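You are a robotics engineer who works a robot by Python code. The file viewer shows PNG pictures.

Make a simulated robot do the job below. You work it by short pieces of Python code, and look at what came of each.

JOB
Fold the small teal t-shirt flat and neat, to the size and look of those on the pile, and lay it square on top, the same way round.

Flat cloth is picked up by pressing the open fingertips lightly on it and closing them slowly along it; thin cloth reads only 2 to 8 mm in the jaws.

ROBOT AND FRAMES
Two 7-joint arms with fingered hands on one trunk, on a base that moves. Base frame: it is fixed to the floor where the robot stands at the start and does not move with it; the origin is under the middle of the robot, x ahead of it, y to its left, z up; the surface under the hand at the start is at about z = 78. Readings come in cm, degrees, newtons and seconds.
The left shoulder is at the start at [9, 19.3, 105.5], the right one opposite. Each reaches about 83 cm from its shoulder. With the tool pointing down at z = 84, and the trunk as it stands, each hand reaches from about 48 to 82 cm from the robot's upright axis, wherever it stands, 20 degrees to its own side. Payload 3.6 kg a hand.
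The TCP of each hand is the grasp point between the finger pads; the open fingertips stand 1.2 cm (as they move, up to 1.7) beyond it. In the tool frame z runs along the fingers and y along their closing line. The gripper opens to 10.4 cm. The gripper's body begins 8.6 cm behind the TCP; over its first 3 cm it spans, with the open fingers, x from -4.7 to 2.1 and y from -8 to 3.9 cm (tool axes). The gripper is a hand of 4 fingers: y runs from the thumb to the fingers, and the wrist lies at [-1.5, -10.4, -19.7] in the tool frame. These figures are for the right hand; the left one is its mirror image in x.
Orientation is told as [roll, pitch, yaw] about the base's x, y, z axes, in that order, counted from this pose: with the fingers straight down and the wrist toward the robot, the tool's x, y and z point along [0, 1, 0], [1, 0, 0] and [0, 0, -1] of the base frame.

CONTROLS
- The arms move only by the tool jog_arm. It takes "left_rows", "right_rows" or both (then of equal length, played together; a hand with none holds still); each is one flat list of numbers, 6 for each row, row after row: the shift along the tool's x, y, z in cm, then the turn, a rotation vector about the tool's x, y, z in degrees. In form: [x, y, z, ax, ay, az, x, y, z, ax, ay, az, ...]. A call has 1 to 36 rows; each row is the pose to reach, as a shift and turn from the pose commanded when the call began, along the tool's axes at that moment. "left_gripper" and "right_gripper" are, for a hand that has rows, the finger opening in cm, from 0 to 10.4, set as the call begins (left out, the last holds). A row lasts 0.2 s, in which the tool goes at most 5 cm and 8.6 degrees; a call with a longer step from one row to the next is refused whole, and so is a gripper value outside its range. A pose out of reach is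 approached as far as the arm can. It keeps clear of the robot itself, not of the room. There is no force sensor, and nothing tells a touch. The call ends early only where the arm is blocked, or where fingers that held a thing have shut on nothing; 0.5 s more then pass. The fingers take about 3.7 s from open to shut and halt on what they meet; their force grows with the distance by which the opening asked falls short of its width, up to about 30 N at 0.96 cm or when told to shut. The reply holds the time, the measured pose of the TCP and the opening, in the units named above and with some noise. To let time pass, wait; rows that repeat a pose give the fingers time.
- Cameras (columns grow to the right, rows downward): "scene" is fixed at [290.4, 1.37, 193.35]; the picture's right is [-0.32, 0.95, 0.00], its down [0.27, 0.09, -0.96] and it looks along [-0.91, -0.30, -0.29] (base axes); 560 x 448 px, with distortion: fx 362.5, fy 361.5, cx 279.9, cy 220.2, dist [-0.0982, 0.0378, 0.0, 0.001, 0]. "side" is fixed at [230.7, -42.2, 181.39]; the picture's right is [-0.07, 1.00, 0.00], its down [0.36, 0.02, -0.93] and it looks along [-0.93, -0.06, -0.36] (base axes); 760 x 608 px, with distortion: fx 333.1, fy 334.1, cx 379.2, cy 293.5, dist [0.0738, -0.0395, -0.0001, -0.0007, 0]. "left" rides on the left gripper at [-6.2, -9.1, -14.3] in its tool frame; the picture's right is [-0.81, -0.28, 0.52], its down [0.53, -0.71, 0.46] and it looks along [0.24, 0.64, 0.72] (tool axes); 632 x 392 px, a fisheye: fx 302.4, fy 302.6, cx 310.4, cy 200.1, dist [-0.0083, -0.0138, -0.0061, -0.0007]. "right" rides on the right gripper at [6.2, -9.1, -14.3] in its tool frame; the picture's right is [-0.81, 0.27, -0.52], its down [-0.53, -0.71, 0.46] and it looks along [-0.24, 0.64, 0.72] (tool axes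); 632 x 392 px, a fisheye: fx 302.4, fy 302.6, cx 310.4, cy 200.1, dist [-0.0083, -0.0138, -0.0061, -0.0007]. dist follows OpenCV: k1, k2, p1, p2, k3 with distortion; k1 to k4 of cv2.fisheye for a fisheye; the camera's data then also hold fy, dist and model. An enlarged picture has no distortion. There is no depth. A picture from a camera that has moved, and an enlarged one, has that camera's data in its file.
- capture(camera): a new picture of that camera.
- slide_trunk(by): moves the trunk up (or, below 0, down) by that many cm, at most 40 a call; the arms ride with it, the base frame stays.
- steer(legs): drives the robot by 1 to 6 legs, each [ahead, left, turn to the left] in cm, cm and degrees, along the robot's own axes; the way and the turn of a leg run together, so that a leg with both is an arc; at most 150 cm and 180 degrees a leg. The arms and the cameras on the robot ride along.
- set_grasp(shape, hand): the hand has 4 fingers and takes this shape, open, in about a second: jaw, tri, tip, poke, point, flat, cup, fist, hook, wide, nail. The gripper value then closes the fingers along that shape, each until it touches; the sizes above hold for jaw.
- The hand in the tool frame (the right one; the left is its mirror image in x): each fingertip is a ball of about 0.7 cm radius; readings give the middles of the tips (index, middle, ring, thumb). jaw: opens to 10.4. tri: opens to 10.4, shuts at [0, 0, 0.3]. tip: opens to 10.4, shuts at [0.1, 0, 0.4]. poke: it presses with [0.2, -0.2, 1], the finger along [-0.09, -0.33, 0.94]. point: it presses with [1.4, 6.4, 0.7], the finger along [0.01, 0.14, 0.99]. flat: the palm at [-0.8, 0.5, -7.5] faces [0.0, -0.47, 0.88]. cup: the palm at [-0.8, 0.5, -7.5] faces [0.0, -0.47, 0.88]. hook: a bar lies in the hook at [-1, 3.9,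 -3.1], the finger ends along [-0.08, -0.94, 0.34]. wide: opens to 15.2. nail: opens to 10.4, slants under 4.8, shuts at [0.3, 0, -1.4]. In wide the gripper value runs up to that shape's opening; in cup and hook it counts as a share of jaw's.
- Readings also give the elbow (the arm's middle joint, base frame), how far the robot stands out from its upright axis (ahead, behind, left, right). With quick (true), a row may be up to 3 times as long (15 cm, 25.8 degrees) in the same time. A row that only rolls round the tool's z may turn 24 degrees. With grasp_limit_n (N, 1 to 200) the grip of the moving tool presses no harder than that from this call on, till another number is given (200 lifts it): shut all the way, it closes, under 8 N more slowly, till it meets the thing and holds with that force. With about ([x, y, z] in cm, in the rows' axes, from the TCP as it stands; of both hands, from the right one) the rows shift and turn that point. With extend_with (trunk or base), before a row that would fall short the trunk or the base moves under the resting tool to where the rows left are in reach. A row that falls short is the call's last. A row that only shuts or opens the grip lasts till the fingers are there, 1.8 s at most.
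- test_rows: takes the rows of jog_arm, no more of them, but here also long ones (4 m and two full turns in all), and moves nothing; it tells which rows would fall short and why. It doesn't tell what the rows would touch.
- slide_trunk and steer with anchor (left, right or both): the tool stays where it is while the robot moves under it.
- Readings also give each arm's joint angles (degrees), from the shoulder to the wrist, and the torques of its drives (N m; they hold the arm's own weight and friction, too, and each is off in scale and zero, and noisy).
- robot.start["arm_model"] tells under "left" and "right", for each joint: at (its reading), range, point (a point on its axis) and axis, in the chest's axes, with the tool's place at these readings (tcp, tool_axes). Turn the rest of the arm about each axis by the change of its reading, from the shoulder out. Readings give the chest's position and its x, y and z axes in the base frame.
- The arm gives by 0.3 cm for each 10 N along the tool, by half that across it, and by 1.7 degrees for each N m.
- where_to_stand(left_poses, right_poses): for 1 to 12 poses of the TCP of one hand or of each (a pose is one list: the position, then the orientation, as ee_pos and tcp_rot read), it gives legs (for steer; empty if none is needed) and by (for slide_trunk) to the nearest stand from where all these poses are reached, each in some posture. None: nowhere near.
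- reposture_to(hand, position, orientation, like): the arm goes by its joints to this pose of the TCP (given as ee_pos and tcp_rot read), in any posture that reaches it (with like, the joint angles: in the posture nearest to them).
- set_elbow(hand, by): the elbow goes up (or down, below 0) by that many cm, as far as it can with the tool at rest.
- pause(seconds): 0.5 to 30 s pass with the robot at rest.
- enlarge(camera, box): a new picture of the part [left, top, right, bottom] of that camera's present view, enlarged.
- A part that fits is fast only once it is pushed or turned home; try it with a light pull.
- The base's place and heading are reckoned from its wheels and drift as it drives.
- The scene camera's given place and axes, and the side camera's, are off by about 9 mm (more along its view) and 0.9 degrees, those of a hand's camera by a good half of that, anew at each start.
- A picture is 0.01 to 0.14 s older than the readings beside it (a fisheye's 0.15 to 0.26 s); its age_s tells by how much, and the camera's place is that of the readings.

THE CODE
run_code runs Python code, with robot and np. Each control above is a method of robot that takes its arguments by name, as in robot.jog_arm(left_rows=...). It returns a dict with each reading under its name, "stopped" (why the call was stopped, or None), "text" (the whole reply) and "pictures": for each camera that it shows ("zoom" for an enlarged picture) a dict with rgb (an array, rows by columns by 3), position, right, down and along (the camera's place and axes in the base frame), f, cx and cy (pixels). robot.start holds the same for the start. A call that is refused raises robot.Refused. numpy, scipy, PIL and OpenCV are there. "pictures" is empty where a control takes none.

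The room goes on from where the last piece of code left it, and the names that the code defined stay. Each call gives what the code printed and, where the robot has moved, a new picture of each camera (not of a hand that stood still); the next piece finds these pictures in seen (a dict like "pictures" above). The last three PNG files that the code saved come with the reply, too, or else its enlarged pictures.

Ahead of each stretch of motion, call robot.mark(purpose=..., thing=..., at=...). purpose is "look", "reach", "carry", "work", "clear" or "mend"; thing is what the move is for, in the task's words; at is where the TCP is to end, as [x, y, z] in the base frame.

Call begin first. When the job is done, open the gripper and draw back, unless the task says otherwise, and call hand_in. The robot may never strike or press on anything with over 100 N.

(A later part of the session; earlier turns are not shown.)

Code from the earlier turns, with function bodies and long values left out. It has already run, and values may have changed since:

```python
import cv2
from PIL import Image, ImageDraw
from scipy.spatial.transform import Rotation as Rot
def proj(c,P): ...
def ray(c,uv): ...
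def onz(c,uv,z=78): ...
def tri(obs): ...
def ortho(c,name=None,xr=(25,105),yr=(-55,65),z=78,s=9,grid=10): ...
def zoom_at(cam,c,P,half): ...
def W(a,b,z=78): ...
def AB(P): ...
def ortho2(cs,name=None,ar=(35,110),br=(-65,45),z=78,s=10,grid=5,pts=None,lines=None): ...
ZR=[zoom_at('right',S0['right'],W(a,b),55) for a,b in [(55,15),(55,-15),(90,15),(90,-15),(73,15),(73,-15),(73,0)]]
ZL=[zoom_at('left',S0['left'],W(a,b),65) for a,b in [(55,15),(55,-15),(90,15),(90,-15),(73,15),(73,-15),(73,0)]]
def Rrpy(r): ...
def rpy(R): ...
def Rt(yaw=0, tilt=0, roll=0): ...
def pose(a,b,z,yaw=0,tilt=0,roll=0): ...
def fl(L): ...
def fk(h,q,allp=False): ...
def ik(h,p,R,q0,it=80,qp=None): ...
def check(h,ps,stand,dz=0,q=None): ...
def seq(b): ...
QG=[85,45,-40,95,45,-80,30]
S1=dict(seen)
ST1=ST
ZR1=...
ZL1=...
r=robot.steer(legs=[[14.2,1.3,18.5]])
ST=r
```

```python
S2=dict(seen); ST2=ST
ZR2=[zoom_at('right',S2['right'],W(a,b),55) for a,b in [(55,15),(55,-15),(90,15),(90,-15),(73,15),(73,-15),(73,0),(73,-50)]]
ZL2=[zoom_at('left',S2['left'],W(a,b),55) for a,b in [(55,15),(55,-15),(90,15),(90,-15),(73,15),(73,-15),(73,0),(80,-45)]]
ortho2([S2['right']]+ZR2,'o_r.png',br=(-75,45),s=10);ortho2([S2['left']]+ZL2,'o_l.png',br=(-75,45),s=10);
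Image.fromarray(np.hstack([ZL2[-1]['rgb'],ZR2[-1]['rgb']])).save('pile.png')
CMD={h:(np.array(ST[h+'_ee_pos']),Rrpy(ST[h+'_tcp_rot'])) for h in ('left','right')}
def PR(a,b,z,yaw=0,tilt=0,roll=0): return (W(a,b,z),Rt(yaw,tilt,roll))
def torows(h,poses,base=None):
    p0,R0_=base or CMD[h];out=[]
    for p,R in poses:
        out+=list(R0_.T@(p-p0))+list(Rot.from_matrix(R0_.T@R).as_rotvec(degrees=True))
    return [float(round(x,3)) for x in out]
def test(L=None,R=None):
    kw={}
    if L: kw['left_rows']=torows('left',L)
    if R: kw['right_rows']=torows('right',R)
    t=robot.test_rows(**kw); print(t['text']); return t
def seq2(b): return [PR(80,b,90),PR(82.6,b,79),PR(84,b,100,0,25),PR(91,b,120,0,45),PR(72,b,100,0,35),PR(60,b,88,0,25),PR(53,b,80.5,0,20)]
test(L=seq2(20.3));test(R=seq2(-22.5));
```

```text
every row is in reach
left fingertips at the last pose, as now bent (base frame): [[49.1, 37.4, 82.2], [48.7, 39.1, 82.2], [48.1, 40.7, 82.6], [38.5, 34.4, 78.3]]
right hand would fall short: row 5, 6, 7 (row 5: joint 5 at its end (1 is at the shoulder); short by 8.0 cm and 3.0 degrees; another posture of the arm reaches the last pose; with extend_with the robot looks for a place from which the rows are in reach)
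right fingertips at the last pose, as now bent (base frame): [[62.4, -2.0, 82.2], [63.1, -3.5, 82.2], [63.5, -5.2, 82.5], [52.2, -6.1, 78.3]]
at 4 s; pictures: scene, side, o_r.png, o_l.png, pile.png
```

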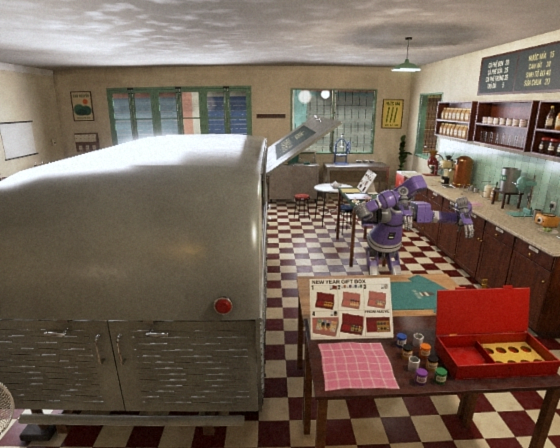

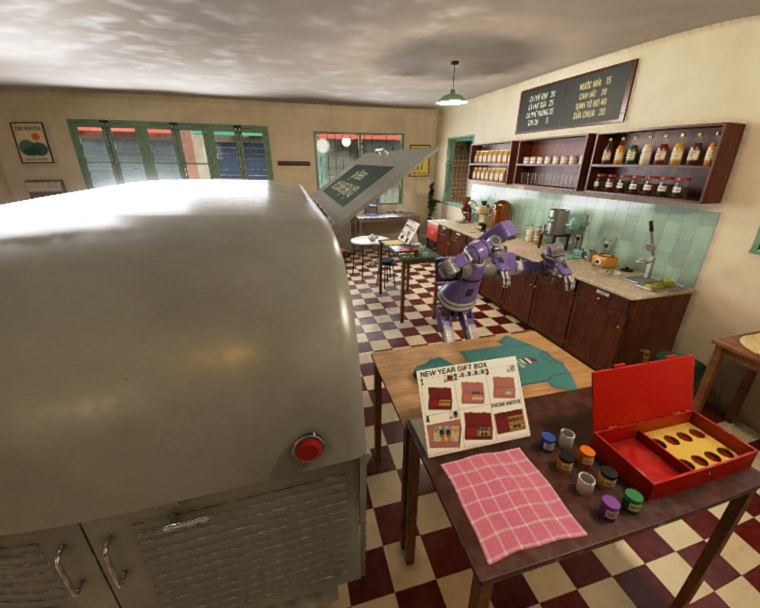

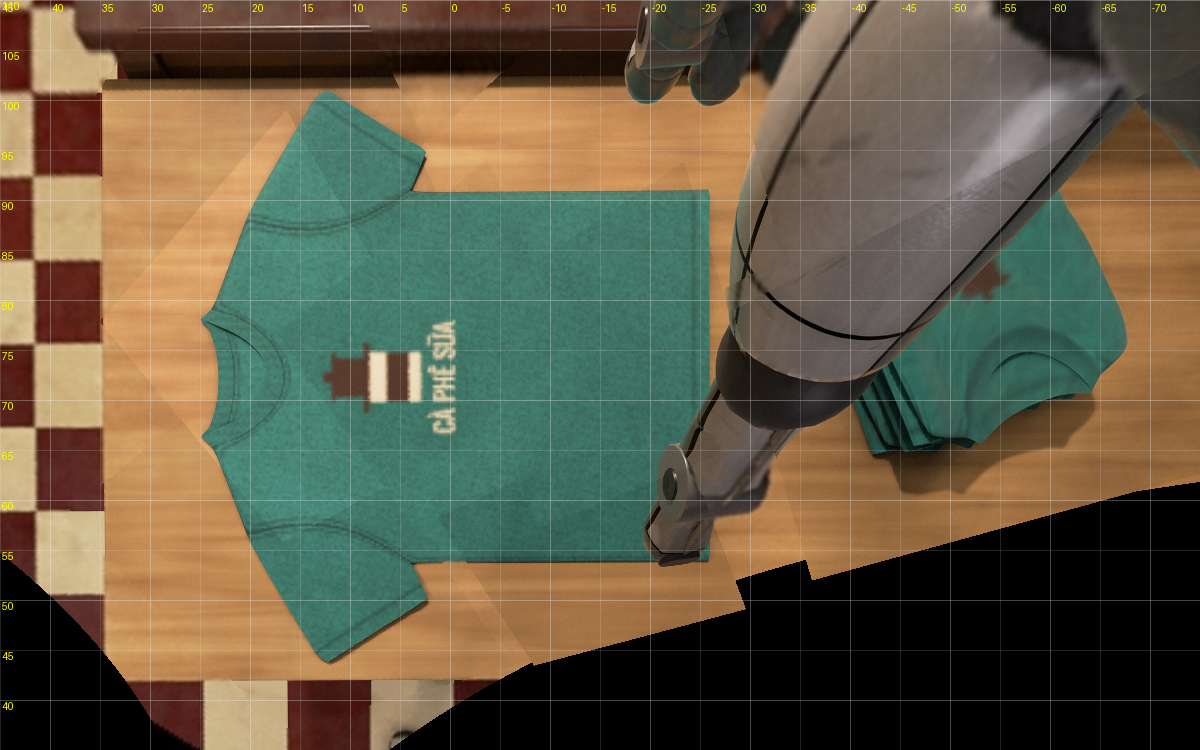

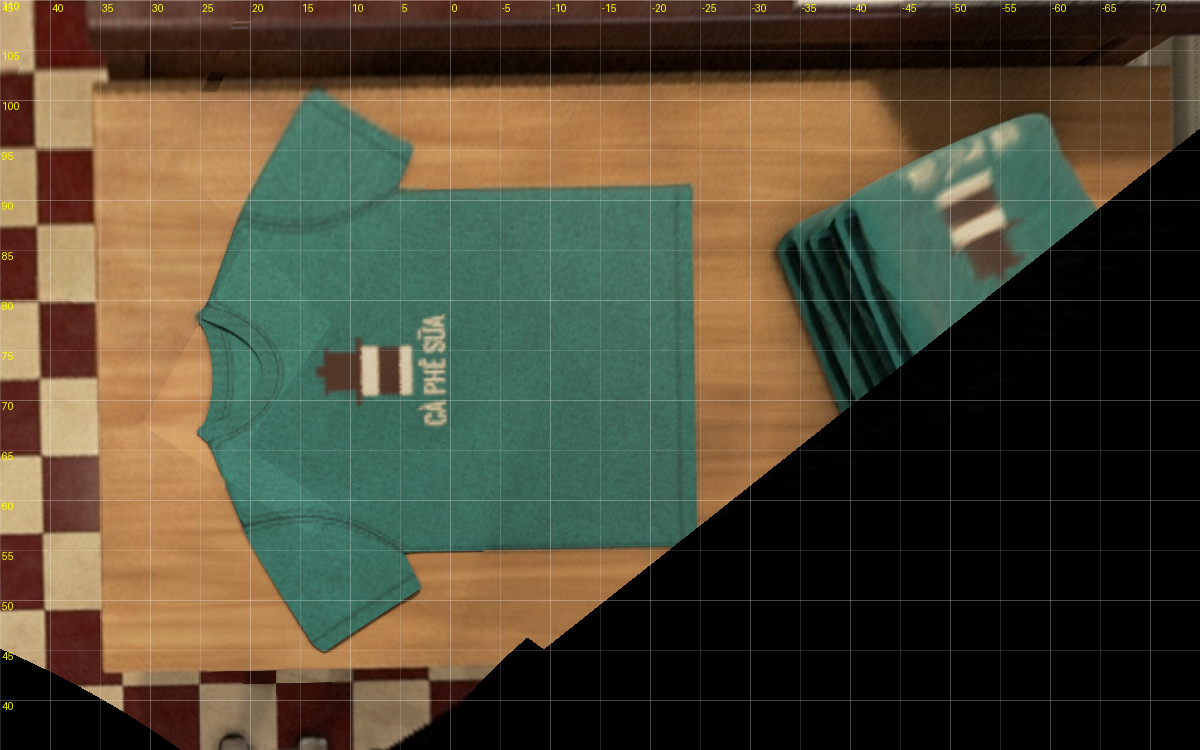

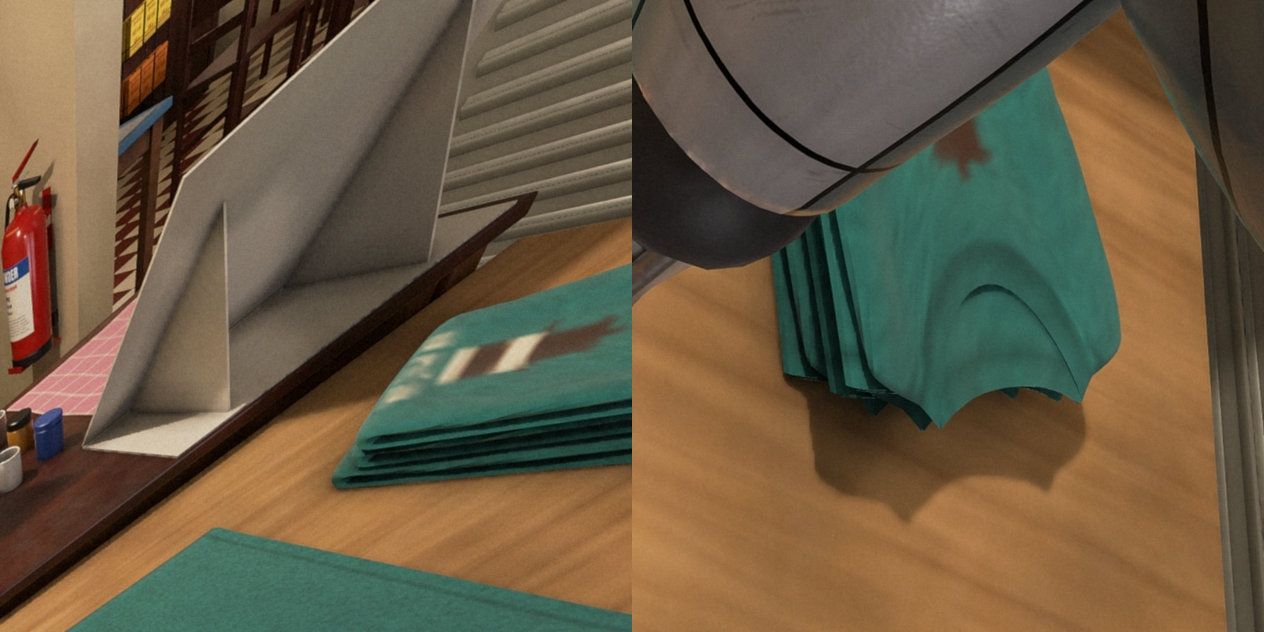

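```python
robot.mark(purpose='reach',thing='small teal t-shirt',at=[float(x) for x in W(82.3,-22.5,79)])
p=pose(76,-22.5,94)
try:
    r=robot.reposture_to(hand='right',position=[float(x) for x in p[:3]],orientation=[float(x) for x in p[3:]],like=[92,46,-60,95,45,-70,45]); print(r['text']); ST=r
except robot.Refused as e: print('refused',e)
```

```text
time: 8.3
left_ee_pos: [39.18, 50.96, 112.62]
left_tcp_rot: [0.2, -0.1, 18.2]
left_gripper_width: 10.36
left_shape: jaw
left_fingertips: [[-0.67, 5.82, 0.34], [1.09, 5.92, 0.39], [2.76, 6.06, -0.02], [0.03, -5.83, 0.18]]
left_joint angles: [35.9, 80.9, 33.1, 125.0, 85.3, -97.4, 29.8]
left_joint torques: [4.42, 8.98, 6.07, -0.69, -0.24, 0.76, 0.09]
left_elbow: [7.2, 54.3, 113.8]
right_ee_pos: [79.17, 3.11, 93.97]
right_tcp_rot: [0.1, 0.1, 18.6]
right_gripper_width: 10.4
right_shape: jaw
right_fingertips: [[0.55, 5.89, 0.34], [-1.15, 6.03, 0.41], [-2.77, 5.93, 0.01], [0.03, -5.85, 0.22]]
right_joint angles: [91.5, 44.6, -57.1, 94.7, 47.5, -76.4, 42.0]
right_joint torques: [16.34, 2.76, 7.47, 2.47, -0.51, 0.43, -0.11]
right_elbow: [53.6, -24.8, 107.5]
trunk travel left (down, up): [-40.1, 13.5]
robot x, y, heading: [13.66, 3.66, 18.5]
stands out: [70.0, 26.0, 57.0, 47.0]
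chest position: [18.59, 5.09, 117.74]
chest axes: [[0.8371, 0.2766, -0.4719], [-0.3137, 0.9495, 0.0], [0.4481, 0.148, 0.8816]]
at 8 s; pictures: scene, right, side
```

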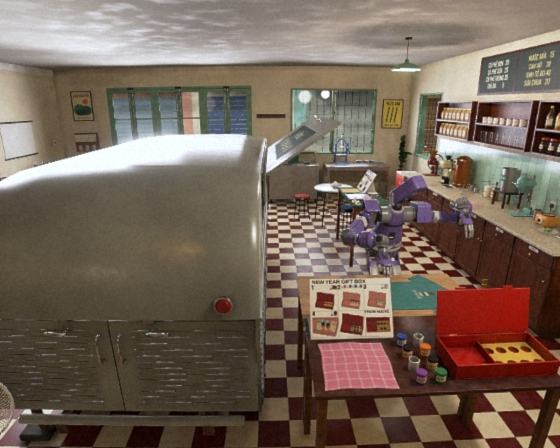

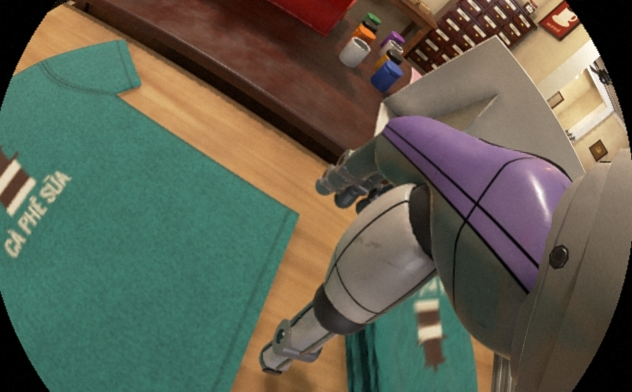

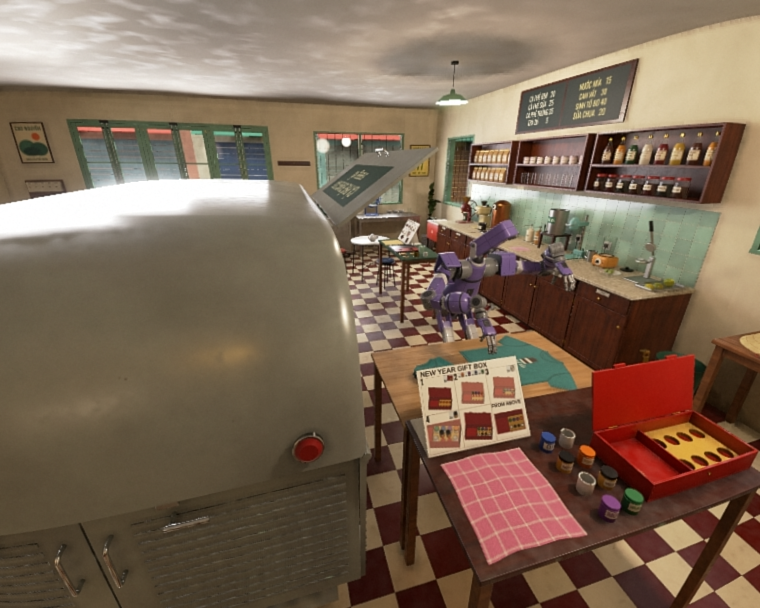

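```python
S3={'right':seen['right']}; ST3=ST
ZR3=[zoom_at('right',S3['right'],W(a,b),70) for a,b in [(90,5),(90,-20),(73,3),(73,-15),(80,-45)]]
robot.mark(purpose='reach',thing='small teal t-shirt',at=[float(x) for x in W(82.3,20.3,79)])
p=pose(76,20.3,94)
try:
    r=robot.reposture_to(hand='left',position=[float(x) for x in p[:3]],orientation=[float(x) for x in p[3:]],like=[91.5,44.6,-57,95,47,-76,42]); print(r['text']); ST=r
except robot.Refused as e: print('refused',e)
```

```text
time: 11.0
left_ee_pos: [65.54, 43.61, 93.98]
left_tcp_rot: [0.0, 0.0, 18.7]
left_gripper_width: 10.36
left_shape: jaw
left_fingertips: [[-0.67, 5.82, 0.34], [1.09, 5.92, 0.39], [2.76, 6.06, -0.02], [0.03, -5.83, 0.18]]
left_joint angles: [89.5, 45.1, -54.3, 95.3, 46.8, -77.3, 41.1]
left_joint torques: [12.31, 2.51, 6.87, 2.08, -0.44, 0.78, 0.06]
left_elbow: [28.3, 50.1, 106.9]
right_ee_pos: [79.19, 3.1, 93.99]
right_tcp_rot: [0.0, 0.0, 18.7]
right_gripper_width: 10.4
right_shape: jaw
right_fingertips: [[0.55, 5.89, 0.34], [-1.15, 6.03, 0.41], [-2.77, 5.93, 0.01], [0.03, -5.85, 0.22]]
right_joint angles: [91.5, 44.6, -57.2, 94.7, 47.4, -76.4, 42.0]
right_joint torques: [16.63, 3.28, 7.43, 2.0, -0.42, 0.62, -0.15]
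right_elbow: [53.6, -24.8, 107.5]
trunk travel left (down, up): [-40.1, 13.5]
robot x, y, heading: [13.65, 3.66, 18.5]
stands out: [70.0, 26.0, 48.0, 47.0]
chest position: [18.58, 5.09, 117.75]
chest axes: [[0.8372, 0.2766, -0.4717], [-0.3137, 0.9495, 0.0], [0.4479, 0.148, 0.8818]]
at 11 s; pictures: scene, left, side, 070_zoom.png, 071_zoom.png, 072_zoom.png
```

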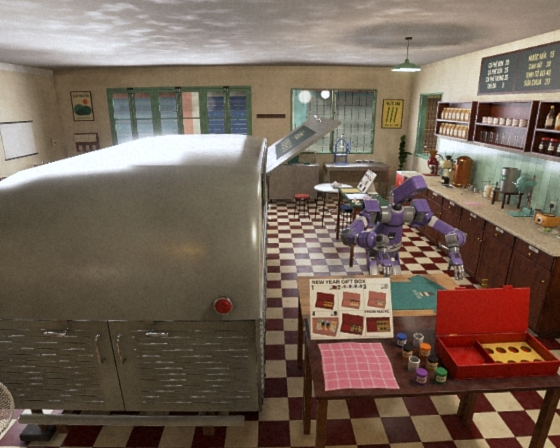

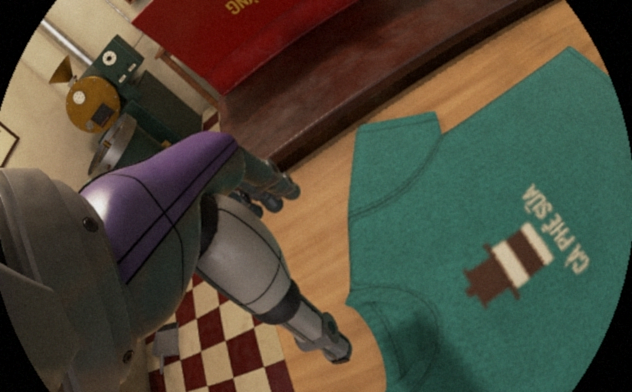

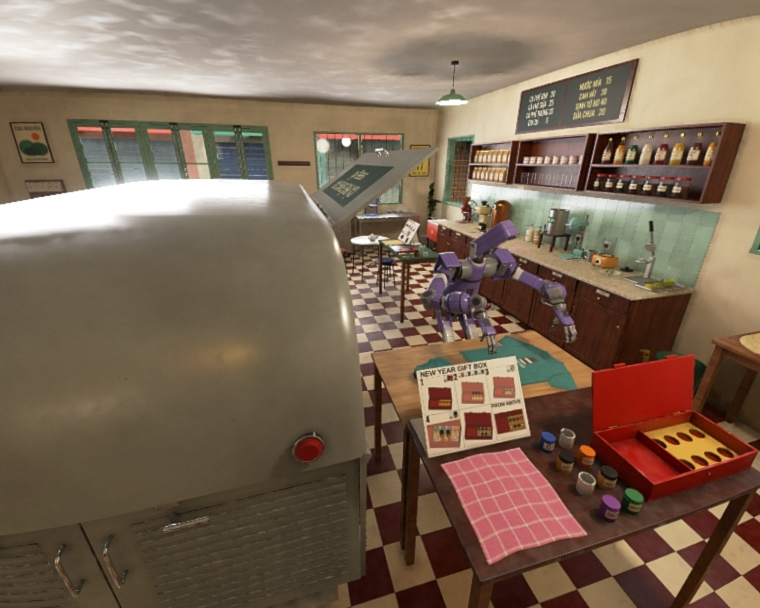

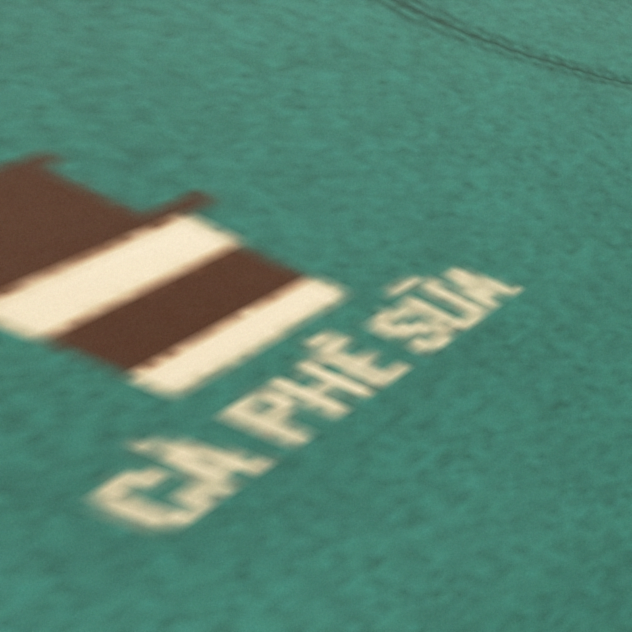

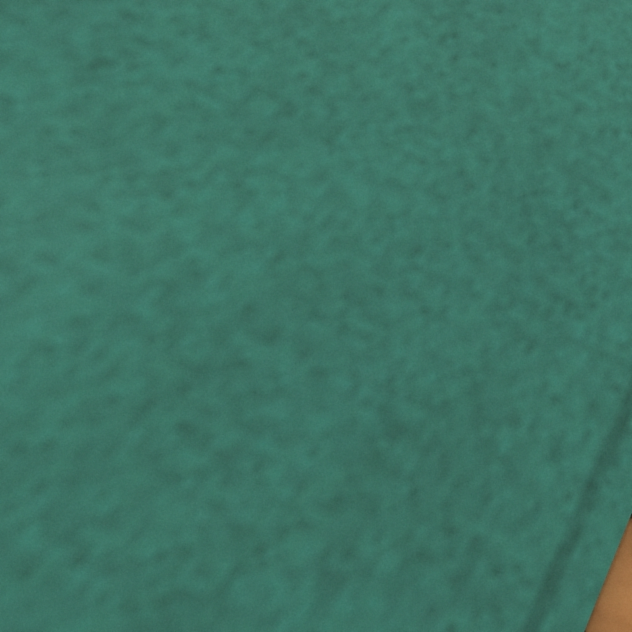

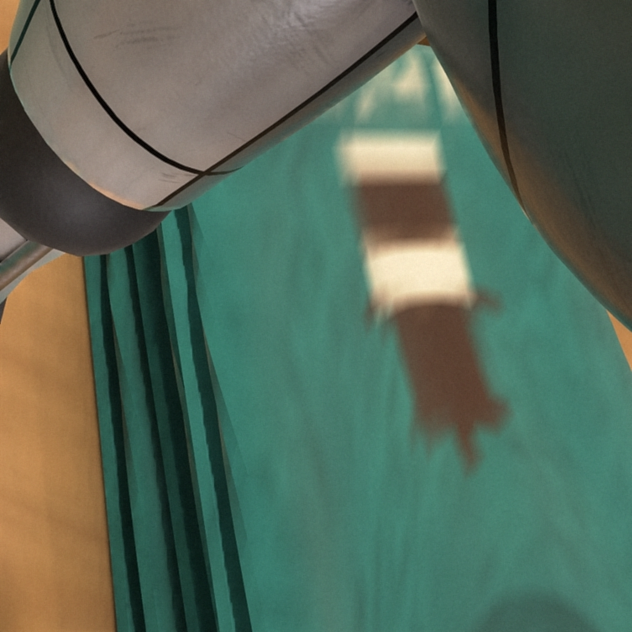

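```python
from scipy.optimize import least_squares
S3['left']=seen['left']; ST3=ST
ZL3=[zoom_at('left',S3['left'],W(a,b),70) for a,b in [(92,10),(88,-15),(73,5),(75,18),(73,-10),(86,20)]]
sets=[('right',0,ZR,robot.start),('left',0,ZL,robot.start),('right',0,ZR1,ST1),('left',0,ZL1,ST1),('right',1,ZR2,ST2),('left',1,ZL2,ST2),('right',1,ZR3,ST3),('left',1,ZL3,ST3)]
s=12;ar=(40,105);br=(-30,30)
def hp(im):
    g=im.astype(np.float32).mean(2); v=(im.sum(2)>0)
    return cv2.GaussianBlur(g,(0,0),1.2)-cv2.GaussianBlur(g,(0,0),8),v
ref,_=hp(ortho2(ZR2,ar=ar,br=br,s=s))
gp=[(a,b) for a in np.arange(57.5,89,4) for b in np.arange(-22,19,4)]+[(a,b) for a in(50,95) for b in (9,12)]
obs=[];hw=24;sr=26
for si,(h,g,Z,st) in enumerate(sets):
    best={}
    for c in Z:
        im,v=hp(ortho2(c,ar=ar,br=br,s=s))
        for k,(a,b) in enumerate(gp):
            i=int(round((ar[1]-a)*s));j=int(round((br[1]-b)*s))
            if i-hw-sr<0 or j-hw-sr<0: continue
            T=ref[i-hw:i+hw+1,j-hw:j+hw+1];Wn=im[i-hw-sr:i+hw+sr+1,j-hw-sr:j+hw+sr+1]
            if not v[i-hw-sr:i+hw+sr+1,j-hw-sr:j+hw+sr+1].all(): continue
            m=cv2.matchTemplate(Wn,T,cv2.TM_CCOEFF_NORMED);_,mx,_,(x,y)=cv2.minMaxLoc(m)
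            if mx<0.55 or not(0<x<2*sr and 0<y<2*sr): continue
            dx=0.5*(m[y,x-1]-m[y,x+1])/(m[y,x-1]-2*m[y,x]+m[y,x+1]);dy=0.5*(m[y-1,x]-m[y+1,x])/(m[y-1,x]-2*m[y,x]+m[y+1,x])
            P=W(ar[1]-(i+y+dy-sr)/s,br[1]-(j+x+dx-sr)/s)
            if k not in best or mx>best[k][0]: best[k]=(mx,P,c)
    for k,(mx,P,c) in best.items():
        Rc=np.array([c['right'],c['down'],c['along']]).T;d=Rc.T@(P-c['position']);obs.append((si,k,d/np.linalg.norm(d),np.array(c['position']),Rc))
    print(si,h,len(best))
SI=np.array([o[0] for o in obs]);K=np.array([o[1] for o in obs]);D=np.array([o[2] for o in obs]);PC=np.array([o[3] for o in obs]);RC=np.array([o[4] for o in obs])
def hits(x):
    out=np.zeros((len(obs),2))
    for si,(h,g,Z,st) in enumerate(sets):
        m=SI==si;o=0 if h=='right' else 6
        Rm=Rot.from_rotvec(x[o+3:o+6],degrees=True).as_matrix()
        e=x[16+6*si:22+6*si]
        p=PC[m]+RC[m]@x[o:o+3]+e[:3];d=np.einsum('nij,nj->ni',RC[m],D[m]@Rm.T)@Rot.from_rotvec(e[3:],degrees=True).as_matrix().T
        if g==0:
            Rz=Rot.from_euler('z',x[14],degrees=True).as_matrix();p=p@Rz.T+[x[12],x[13],0];d=d@Rz.T
        out[m]=(p+d*((78+x[15]-p[:,2])/d[:,2])[:,None])[:,:2]
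    return out
def res(x):
    H=hits(x);n=np.bincount(K,minlength=len(gp));M=np.stack([np.bincount(K,H[:,i],len(gp)) for i in(0,1)],1)/np.maximum(n,1)[:,None]
    r=(H-M[K]).ravel()/0.04
    r=np.sign(r)*np.sqrt(2*(np.sqrt(1+r*r)-1))
    return np.r_[r,x[:3]/.35,x[3:6]/.35,x[6:9]/.35,x[9:12]/.35,x[12:14]/.5,x[14]/.5,x[15]/2,(x[16:].reshape(-1,6)/[.06,.06,.06,.06,.06,.06]).ravel()]
sol=least_squares(res,np.zeros(16+48));x=sol.x
cov=np.linalg.inv(sol.jac.T@sol.jac)
print(np.round(x[:16],2));print(np.round(np.sqrt(np.diag(cov))[:16],2));print(np.round(x[16:].reshape(-1,6),2))
print('med res',np.median(np.abs(sol.fun[:2*len(obs)]))*.04)
XC=x.copy()
```

```text
0 right 84
1 left 66
2 right 76
3 left 62
4 right 58
5 left 82
6 right 14
7 left 53
[-0.11 -0.11  0.69 -0.23 -0.25  0.02 -0.12  0.11 -0.68  0.34  0.68  0.55
 -0.17  0.01 -0.09  0.21]
[0.25 0.25 0.25 0.08 0.08 0.12 0.25 0.25 0.25 0.08 0.07 0.11 0.1  0.11
 0.05 0.26]
[[-0.02 -0.02 -0.02  0.   -0.01  0.02]
 [-0.03  0.01 -0.01  0.02 -0.01  0.  ]
 [ 0.    0.01 -0.05 -0.03  0.06 -0.01]
 [ 0.04 -0.   -0.02 -0.02  0.06 -0.  ]
 [-0.03 -0.02  0.05  0.02 -0.   -0.05]
 [ 0.02 -0.02  0.01  0.07 -0.06 -0.09]
 [ 0.06  0.04  0.    0.02 -0.02  0.04]
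 [-0.04 -0.    0.04 -0.07  0.01  0.06]]
med res 0.007570385972132157
at 11 s; pictures: 078_zoom.png, 079_zoom.png, 080_zoom.png
```

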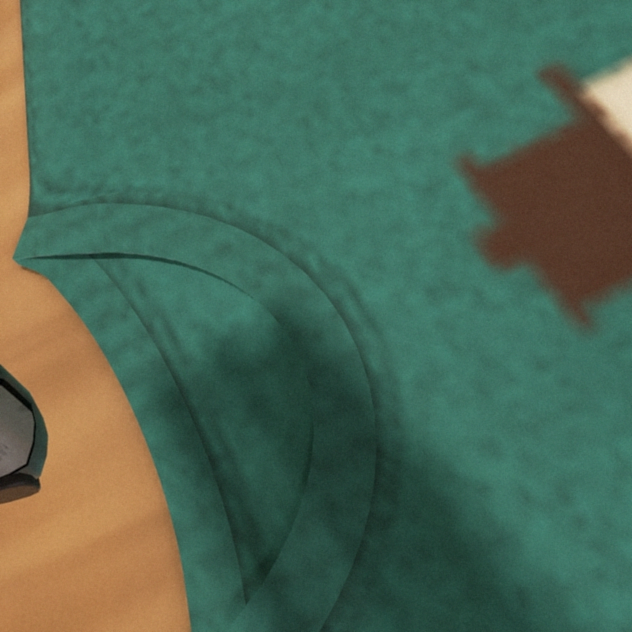

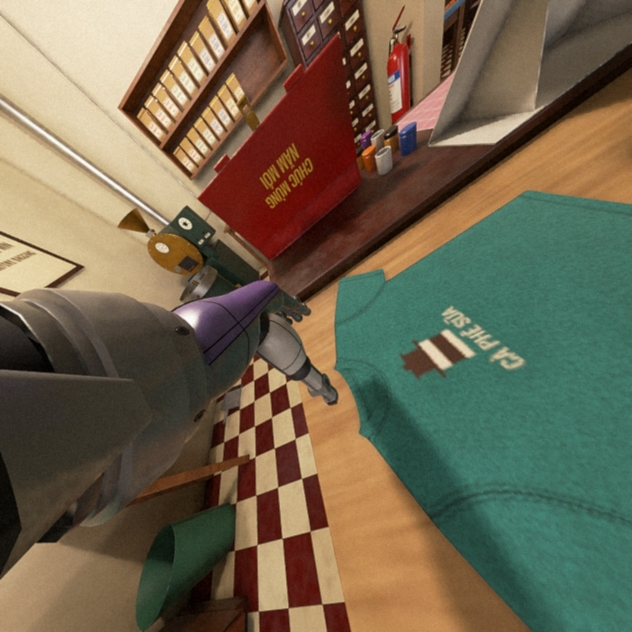

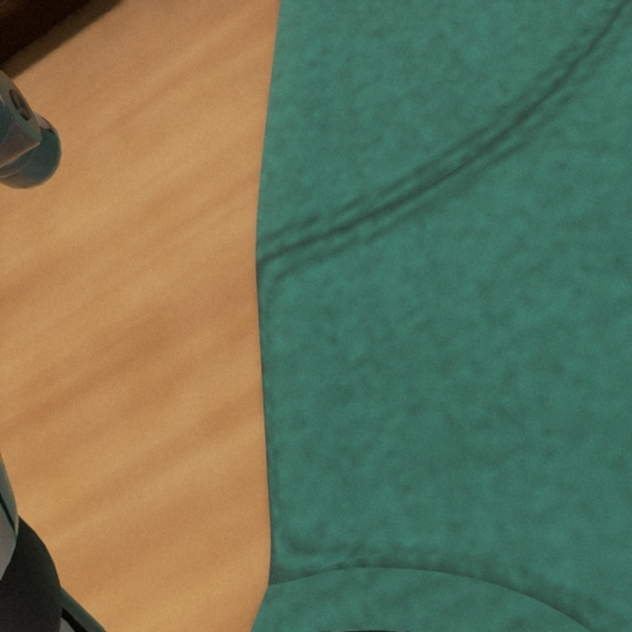

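```python
def cor(c,h,old=False):
    o=0 if h=='right' else 6
    Rc=np.array([c['right'],c['down'],c['along']]).T
    p=np.array(c['position'])+Rc@XC[o:o+3];Rn=Rc@Rot.from_rotvec(XC[o+3:o+6],degrees=True).as_matrix()
    if old:
        Rz=Rot.from_euler('z',XC[14],degrees=True).as_matrix();p=Rz@p+[XC[12],XC[13],0];Rn=Rz@Rn
    d=dict(c);d.update(position=p,right=Rn[:,0],down=Rn[:,1],along=Rn[:,2]);return d
ims=[]
for h in ('right','left'):
    p,R=np.array(ST[h+'_ee_pos']),Rrpy(ST[h+'_tcp_rot']);row=[]
    for fi in (0,3):
        T=[p+R@np.array(t) for t in ST[h+'_fingertips']]
        z=zoom_at(h,S3[h],T[fi],40);c=cor(z,h);I=Image.fromarray(z['rgb']);Dr=ImageDraw.Draw(I)
        for t in T:
            d=t-c['position'];d/=np.linalg.norm(d);u=np.cross(d,[0,0,1]);u/=np.linalg.norm(u);v=np.cross(d,u)
            pts=proj(c,np.array([t+0.7*(np.cos(a)*u+np.sin(a)*v) for a in np.linspace(0,6.3,40)]));Dr.line([tuple(q) for q in pts],fill=(255,0,0))
        row.append(np.array(I))
    ims.append(np.hstack(row))
Image.fromarray(np.vstack(ims)).save('tips.png')
ortho2([cor(c,'right') for c in [S2['right']]+ZR2],'o_r.png',br=(-35,35),ar=(40,105),z=78.2,s=16);
ortho2([cor(ZL1[-1],'left',True)],'o_l.png',br=(-70,-25),ar=(55,100),z=83.7,s=20);
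```

```text
at 11 s; pictures: tips.png, o_r.png, o_l.png
```

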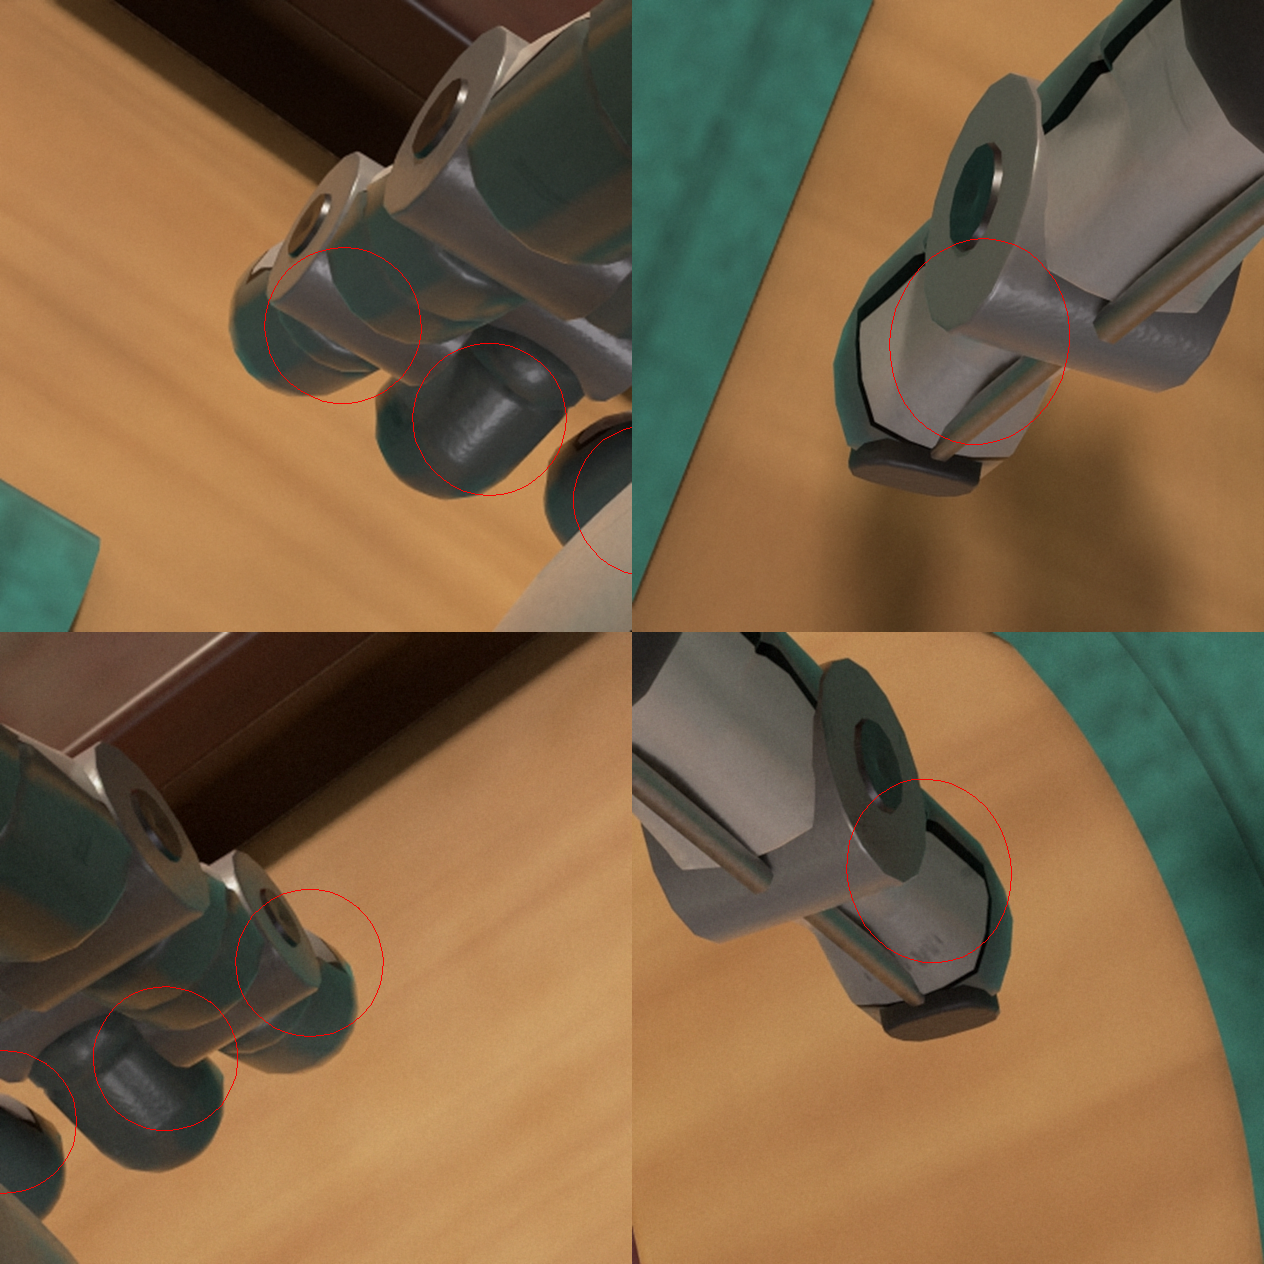

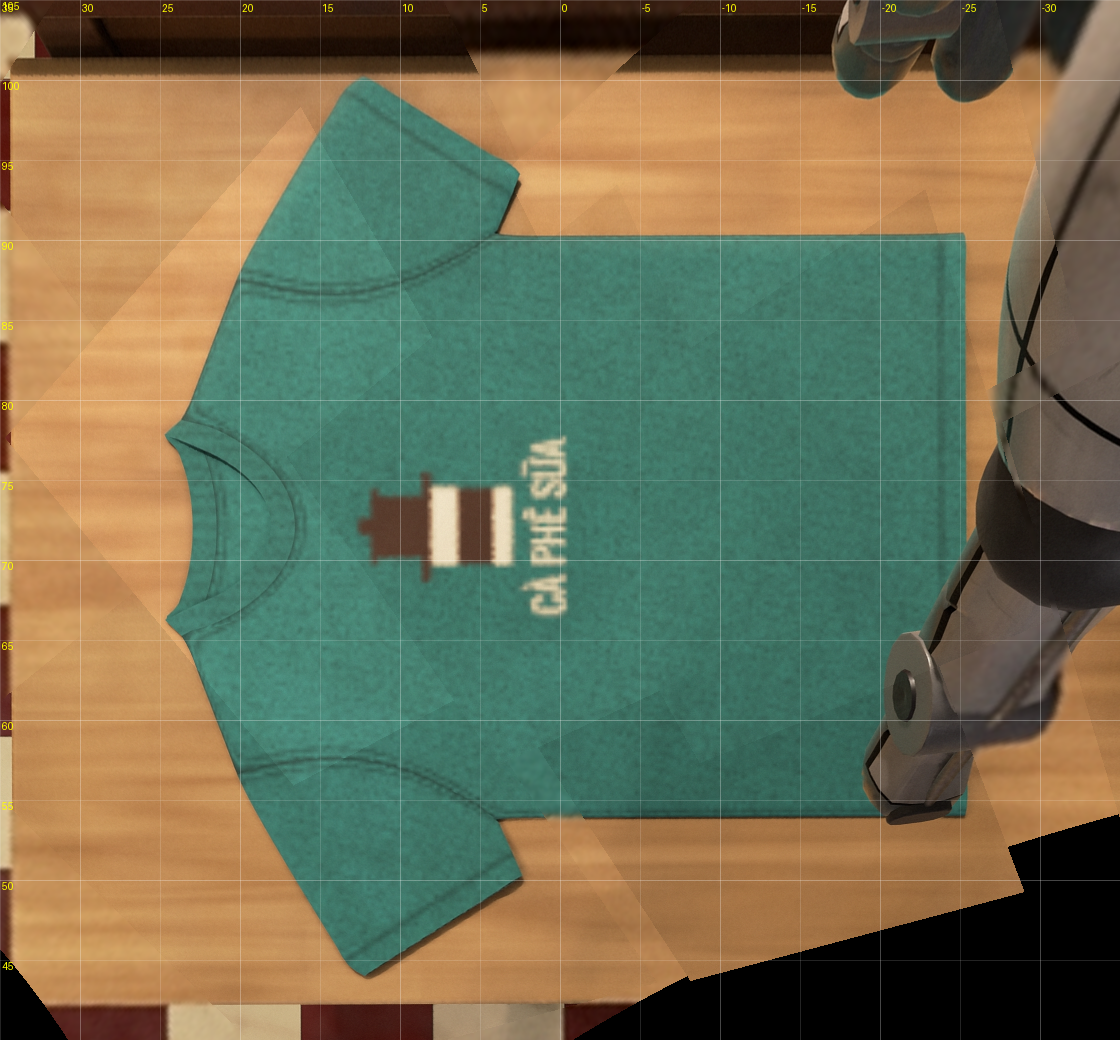

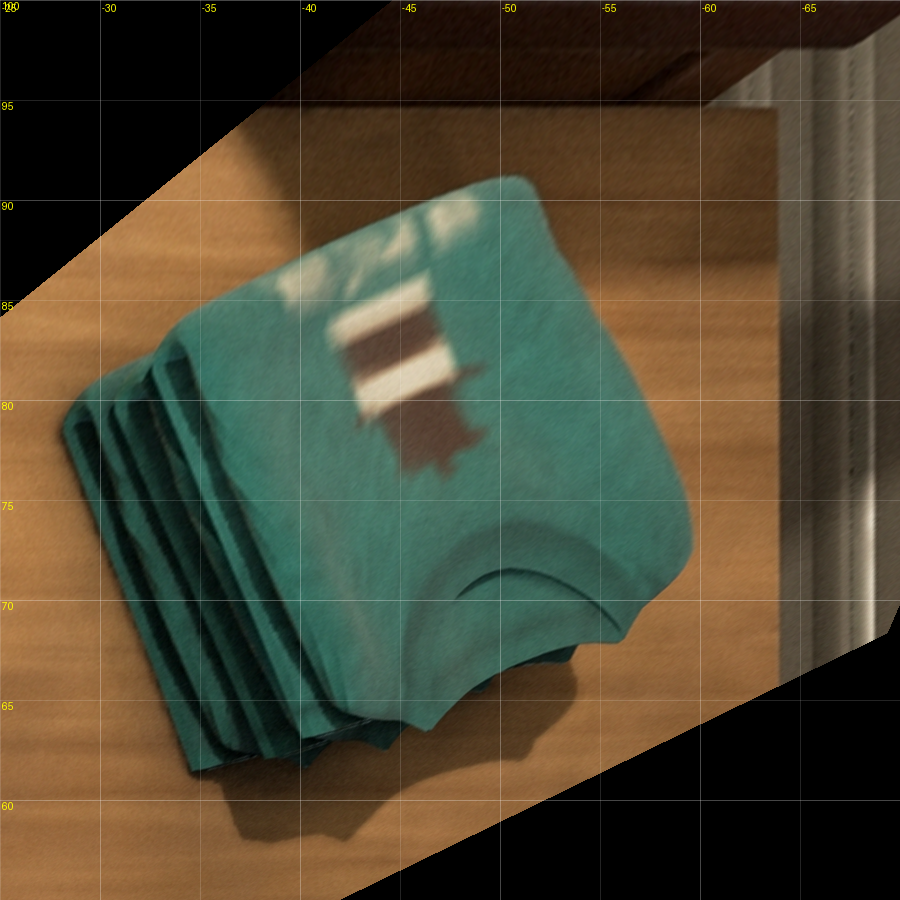

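```python
ZT={}
for h in ('right','left'):
    p,R=np.array(ST[h+'_ee_pos']),Rrpy(ST[h+'_tcp_rot'])
    for fi in (0,3): ZT[h,fi]=zoom_at(h,S3[h],p+R@np.array(ST[h+'_fingertips'][fi]),40)
FT=[('right',0,0,(306,320)),('right',0,1,(451,423)),('left',0,0,(284,368)),('left',0,1,(151,468))]
MF=[(0,(310,228),(283,284),[1.3,5.8,-1.3]),(0,(440,118),(157,192),[1.3,5,-3.5]),(3,(346,197),(248,133),[0.9,-5,-1.5])]
def res2(y):
    r=[]
    def cam(h,fi):
        c=cor(ZT[h,fi],h);c['position']=c['position']+y[:3];return c
    for h,fi,k,uv in FT:
        p,R=np.array(ST[h+'_ee_pos']),Rrpy(ST[h+'_tcp_rot']);r+=list((proj(cam(h,fi),p+R@np.array(ST[h+'_fingertips'][k]))-uv)/8)
    for i,(fi,ur,ul,g) in enumerate(MF):
        t=y[3+3*i:6+3*i];r+=list((t-g)/1.)
        for h,uv,m in(('right',ur,1),('left',ul,-1)):
            p,R=np.array(ST[h+'_ee_pos']),Rrpy(ST[h+'_tcp_rot']);r+=list((proj(cam(h,fi),p+R@(t*[m,1,1]))-uv)/6)
    return np.r_[r,y[:3]/.3]
s2=least_squares(res2,np.r_[0,0,0,np.ravel([m[3] for m in MF])]);print(np.round(s2.x,2),np.round(s2.fun,1),np.sqrt(np.diag(np.linalg.inv(s2.jac.T@s2.jac)))[:3])
dP=s2.x[:3];print('offset a,b,z',AB(dP))
for h,o in(('right',0),('left',6)):
    c=S3[h];XC[o:o+3]+=np.array([c['right'],c['down'],c['along']])@dP
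ZTOP=78+XC[15]+dP[2];print(ZTOP,XC[:12])
cl1=cor(ZL1[-1],'left',True);cr1=cor(ZR1[-1],'right',True);cr2=cor(ZR2[-1],'right');cr3=cor(ZR3[-1],'right');cl2=cor(ZL2[-1],'left')
for n,o in [('collar L',[(cl1,(493,246)),(cr2,(308,430))]),('collar R',[(cl1,(504,146)),(cr2,(451,403))]),
   ('print tip',[(cl1,(287,252)),(cr2,(337,180)),(cr3,(472,470))]),('stripe L',[(cl1,(139,316)),(cr1,(329,142)),(cr3,(339,133))]),('stripe R',[(cl1,(150,271)),(cr1,(418,137)),(cr3,(439,133))]),
   ('hem bottom',[(cl1,(408,386)),(cr1,(262,612)),(cr2,(152,374))]),('hem top',[(cl1,(444,306)),(cr1,(330,581))])]:
    P,e=tri(o);print(n,np.round(AB(P),1),e)
```

```text
[ 0.31 -0.22  0.05  1.32  5.53 -0.94  1.52  4.67 -3.36  0.73 -5.09 -1.26] [ 0.   0.8  0.5 -0.3  1.1 -0.1 -0.3 -0.7  0.  -0.3  0.4 -0.6  0.4 -0.7
 -0.5  0.2 -0.3  0.1 -0.4  0.9 -0.5 -1.  -0.2 -0.1  0.2 -0.4 -0.  -0.5
 -0.   1.  -0.7  0.2] [0.08103201 0.03229031 0.08496583]
offset a,b,z [ 0.21749197 -0.31017977  0.04955578]
78.25609849631294 [ 0.22330978 -0.12320674  0.86522842 -0.22844627 -0.25456031  0.02230025
  0.04958334 -0.23217294 -0.65457934  0.33963993  0.67898944  0.55397228]
collar L [ 64.1 -47.9  82.9] [0.06, 0.06]
collar R [ 68.8 -57.9  82.9] [0.05, 0.05]
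print tip [ 76.3 -47.8  83.9] [0.08, 0.14, 0.09]
stripe L [ 84.4 -42.3  83.3] [0.19, 0.07, 0.12]
stripe R [ 86.4 -46.6  83.9] [0.09, 0.05, 0.1]
hem bottom [ 64.8 -42.4  77.6] [0.14, 0.06, 0.12]
hem top [ 63.2 -41.6  83.8] [0.02, 0.02]
at 11 s; pictures: 086_zoom.png, 087_zoom.png, 088_zoom.png
```

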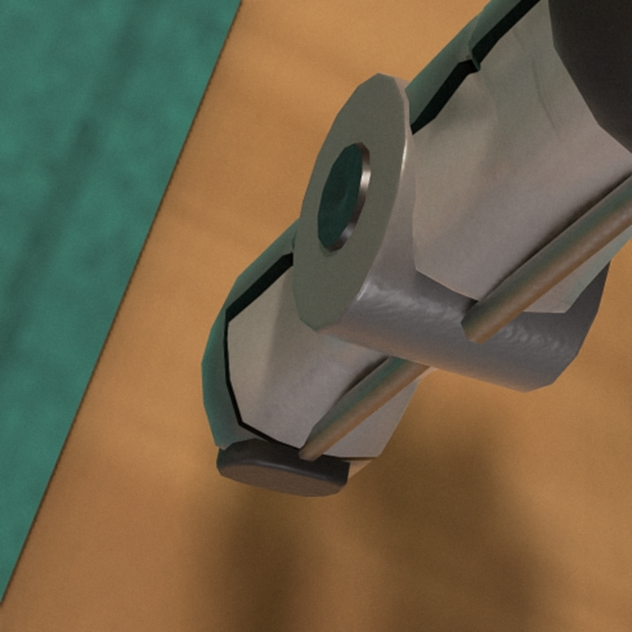

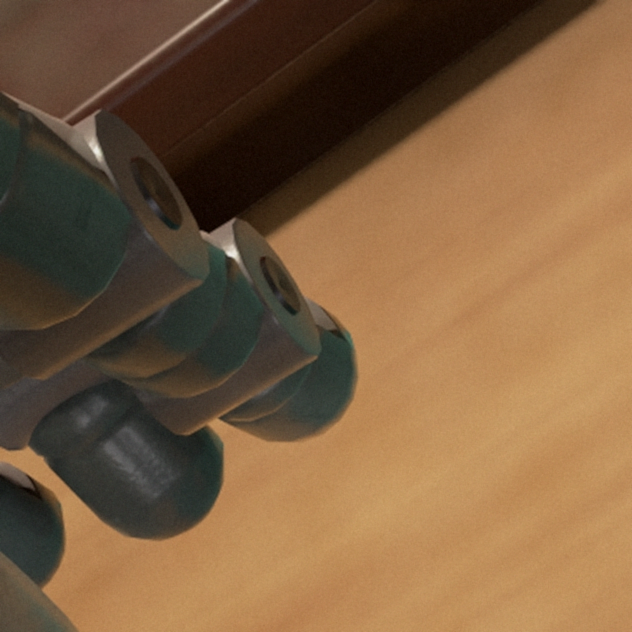

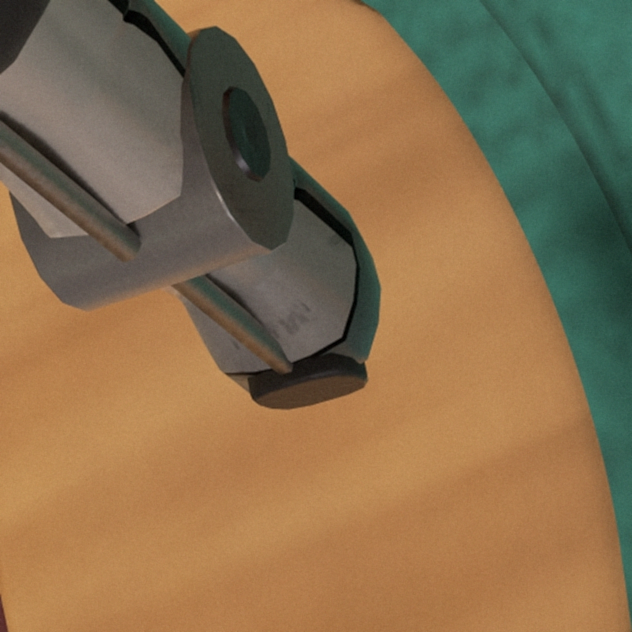

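```python
from scipy.interpolate import PchipInterpolator
from scipy.spatial.transform import Slerp
CMD={'left':PR(76,20.3,94),'right':PR(76,-22.5,94)}
CP={'left':np.array([76,20.3,94,0,0,0.]),'right':np.array([76,-22.5,94,0,0,0.])}
def full(w): return np.array(list(w)+[0]*(6-len(w)),float)
def plan(L=None,R=None,v=3.0,w=6.0,ease=True,hold=0,nmin=1):
    H={h:np.array([CP[h]]+[full(x) for x in ws]) for h,ws in(('left',L),('right',R)) if ws}
    d=np.max([np.maximum(np.linalg.norm(np.diff(A[:,:3],axis=0),axis=1)/v,np.linalg.norm(np.diff(A[:,3:],axis=0),axis=1)/w) for A in H.values()],0)
    t=np.r_[0,np.cumsum(np.maximum(d,1e-3))];n=max(nmin,int(np.ceil(t[-1]))+(2 if ease and t[-1]>1.5 else 0))
    sp=np.ones(n)
    if ease and n>4: sp[0]=0.45;sp[1]=.85;sp[-1]=0.3;sp[-2]=0.65
    u=np.cumsum(sp)/sp.sum()*t[-1]
    return {h:list(PchipInterpolator(t,A)(np.minimum(u,t[-1])))+[A[-1]]*hold for h,A in H.items()}
def show(r):
    for h in('left','right'):
        p=AB(np.array(r[h+'_ee_pos']));e=Rot.from_matrix(CMD[h][1].T@Rrpy(r[h+'_tcp_rot'])).as_rotvec(degrees=True)
        print(h,np.round(p,2),'dev',np.round(p-CP[h][:3],2),np.round(e,1),'w',r[h+'_gripper_width'],'q',r[h+'_joint angles'],'\n   tq',r[h+'_joint torques'],'tips',r[h+'_fingertips'])
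    print('t',r['time'],'stopped',r['stopped'],'base',r['robot x, y, heading'],'chest',r['chest position'])
def run(P,lg=None,rg=None,quiet=False,**kw):
    global ST
    n=len(next(iter(P.values())))
    for i in range(0,n,36):
        k=dict(kw)
        for h in P: k[h+'_rows']=torows(h,[PR(*x) for x in P[h][i:i+36]])
        if i==0:
            if lg is not None:k['left_gripper']=lg
            if rg is not None:k['right_gripper']=rg
        r=robot.jog_arm(**k);ST=r
        for h in P: CP[h]=np.array(P[h][i:i+36][-1]);CMD[h]=PR(*CP[h])
        if r['stopped']: print(r['text']);break
    if not quiet: show(r)
    return r
def tst(P):
    n=len(next(iter(P.values())));idx=sorted(set(np.linspace(0,n-1,min(n,36)).round().astype(int)))
    t=robot.test_rows(**{h+'_rows':torows(h,[PR(*P[h][i]) for i in idx]) for h in P});print(n,'rows:',[l for l in t['text'].split('\n') if 'fingertips' not in l])
def mark(p,a,b,z,thing='small teal t-shirt'): robot.mark(purpose=p,thing=thing,at=[float(round(x,1)) for x in W(a,b,z)])
mark('reach',82.05,19.6,79.1)
r=run(plan(L=[(81.5,19.7,85),(82.05,19.6,80.2)],R=[(81.5,-23.1,85),(82.05,-23.2,80.2)],v=2),lg=5.0,rg=5.0)
```

```text
left [82.09 19.58 80.21] dev [ 0.04 -0.02  0.01] [-0.1 -0.1  0.1] w 5.0 q [83.0, 31.5, -57.4, 66.7, 39.1, -56.4, 33.3] 
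   tq [13.85, 2.47, 5.9, 3.15, -0.35, 0.69, 0.1] tips [[-0.57, 3.21, 0.42], [1.13, 3.33, 0.39], [2.75, 3.26, -0.06], [0.06, -3.18, 0.31]]
right [ 82.07 -23.18  80.16] dev [ 0.02  0.02 -0.04] [0.  0.  0.1] w 4.96 q [85.2, 32.3, -61.3, 65.2, 42.1, -54.3, 33.1] 
   tq [16.8, 2.84, 6.36, 3.57, -0.33, 0.6, -0.03] tips [[0.58, 3.18, 0.43], [-1.07, 3.18, 0.38], [-2.69, 3.33, 0.01], [0.0, -3.28, 0.23]]
t 13.5 stopped None base [13.65, 3.66, 18.5] chest [18.57, 5.09, 117.77]
at 13 s; pictures: scene, right, left, side
```

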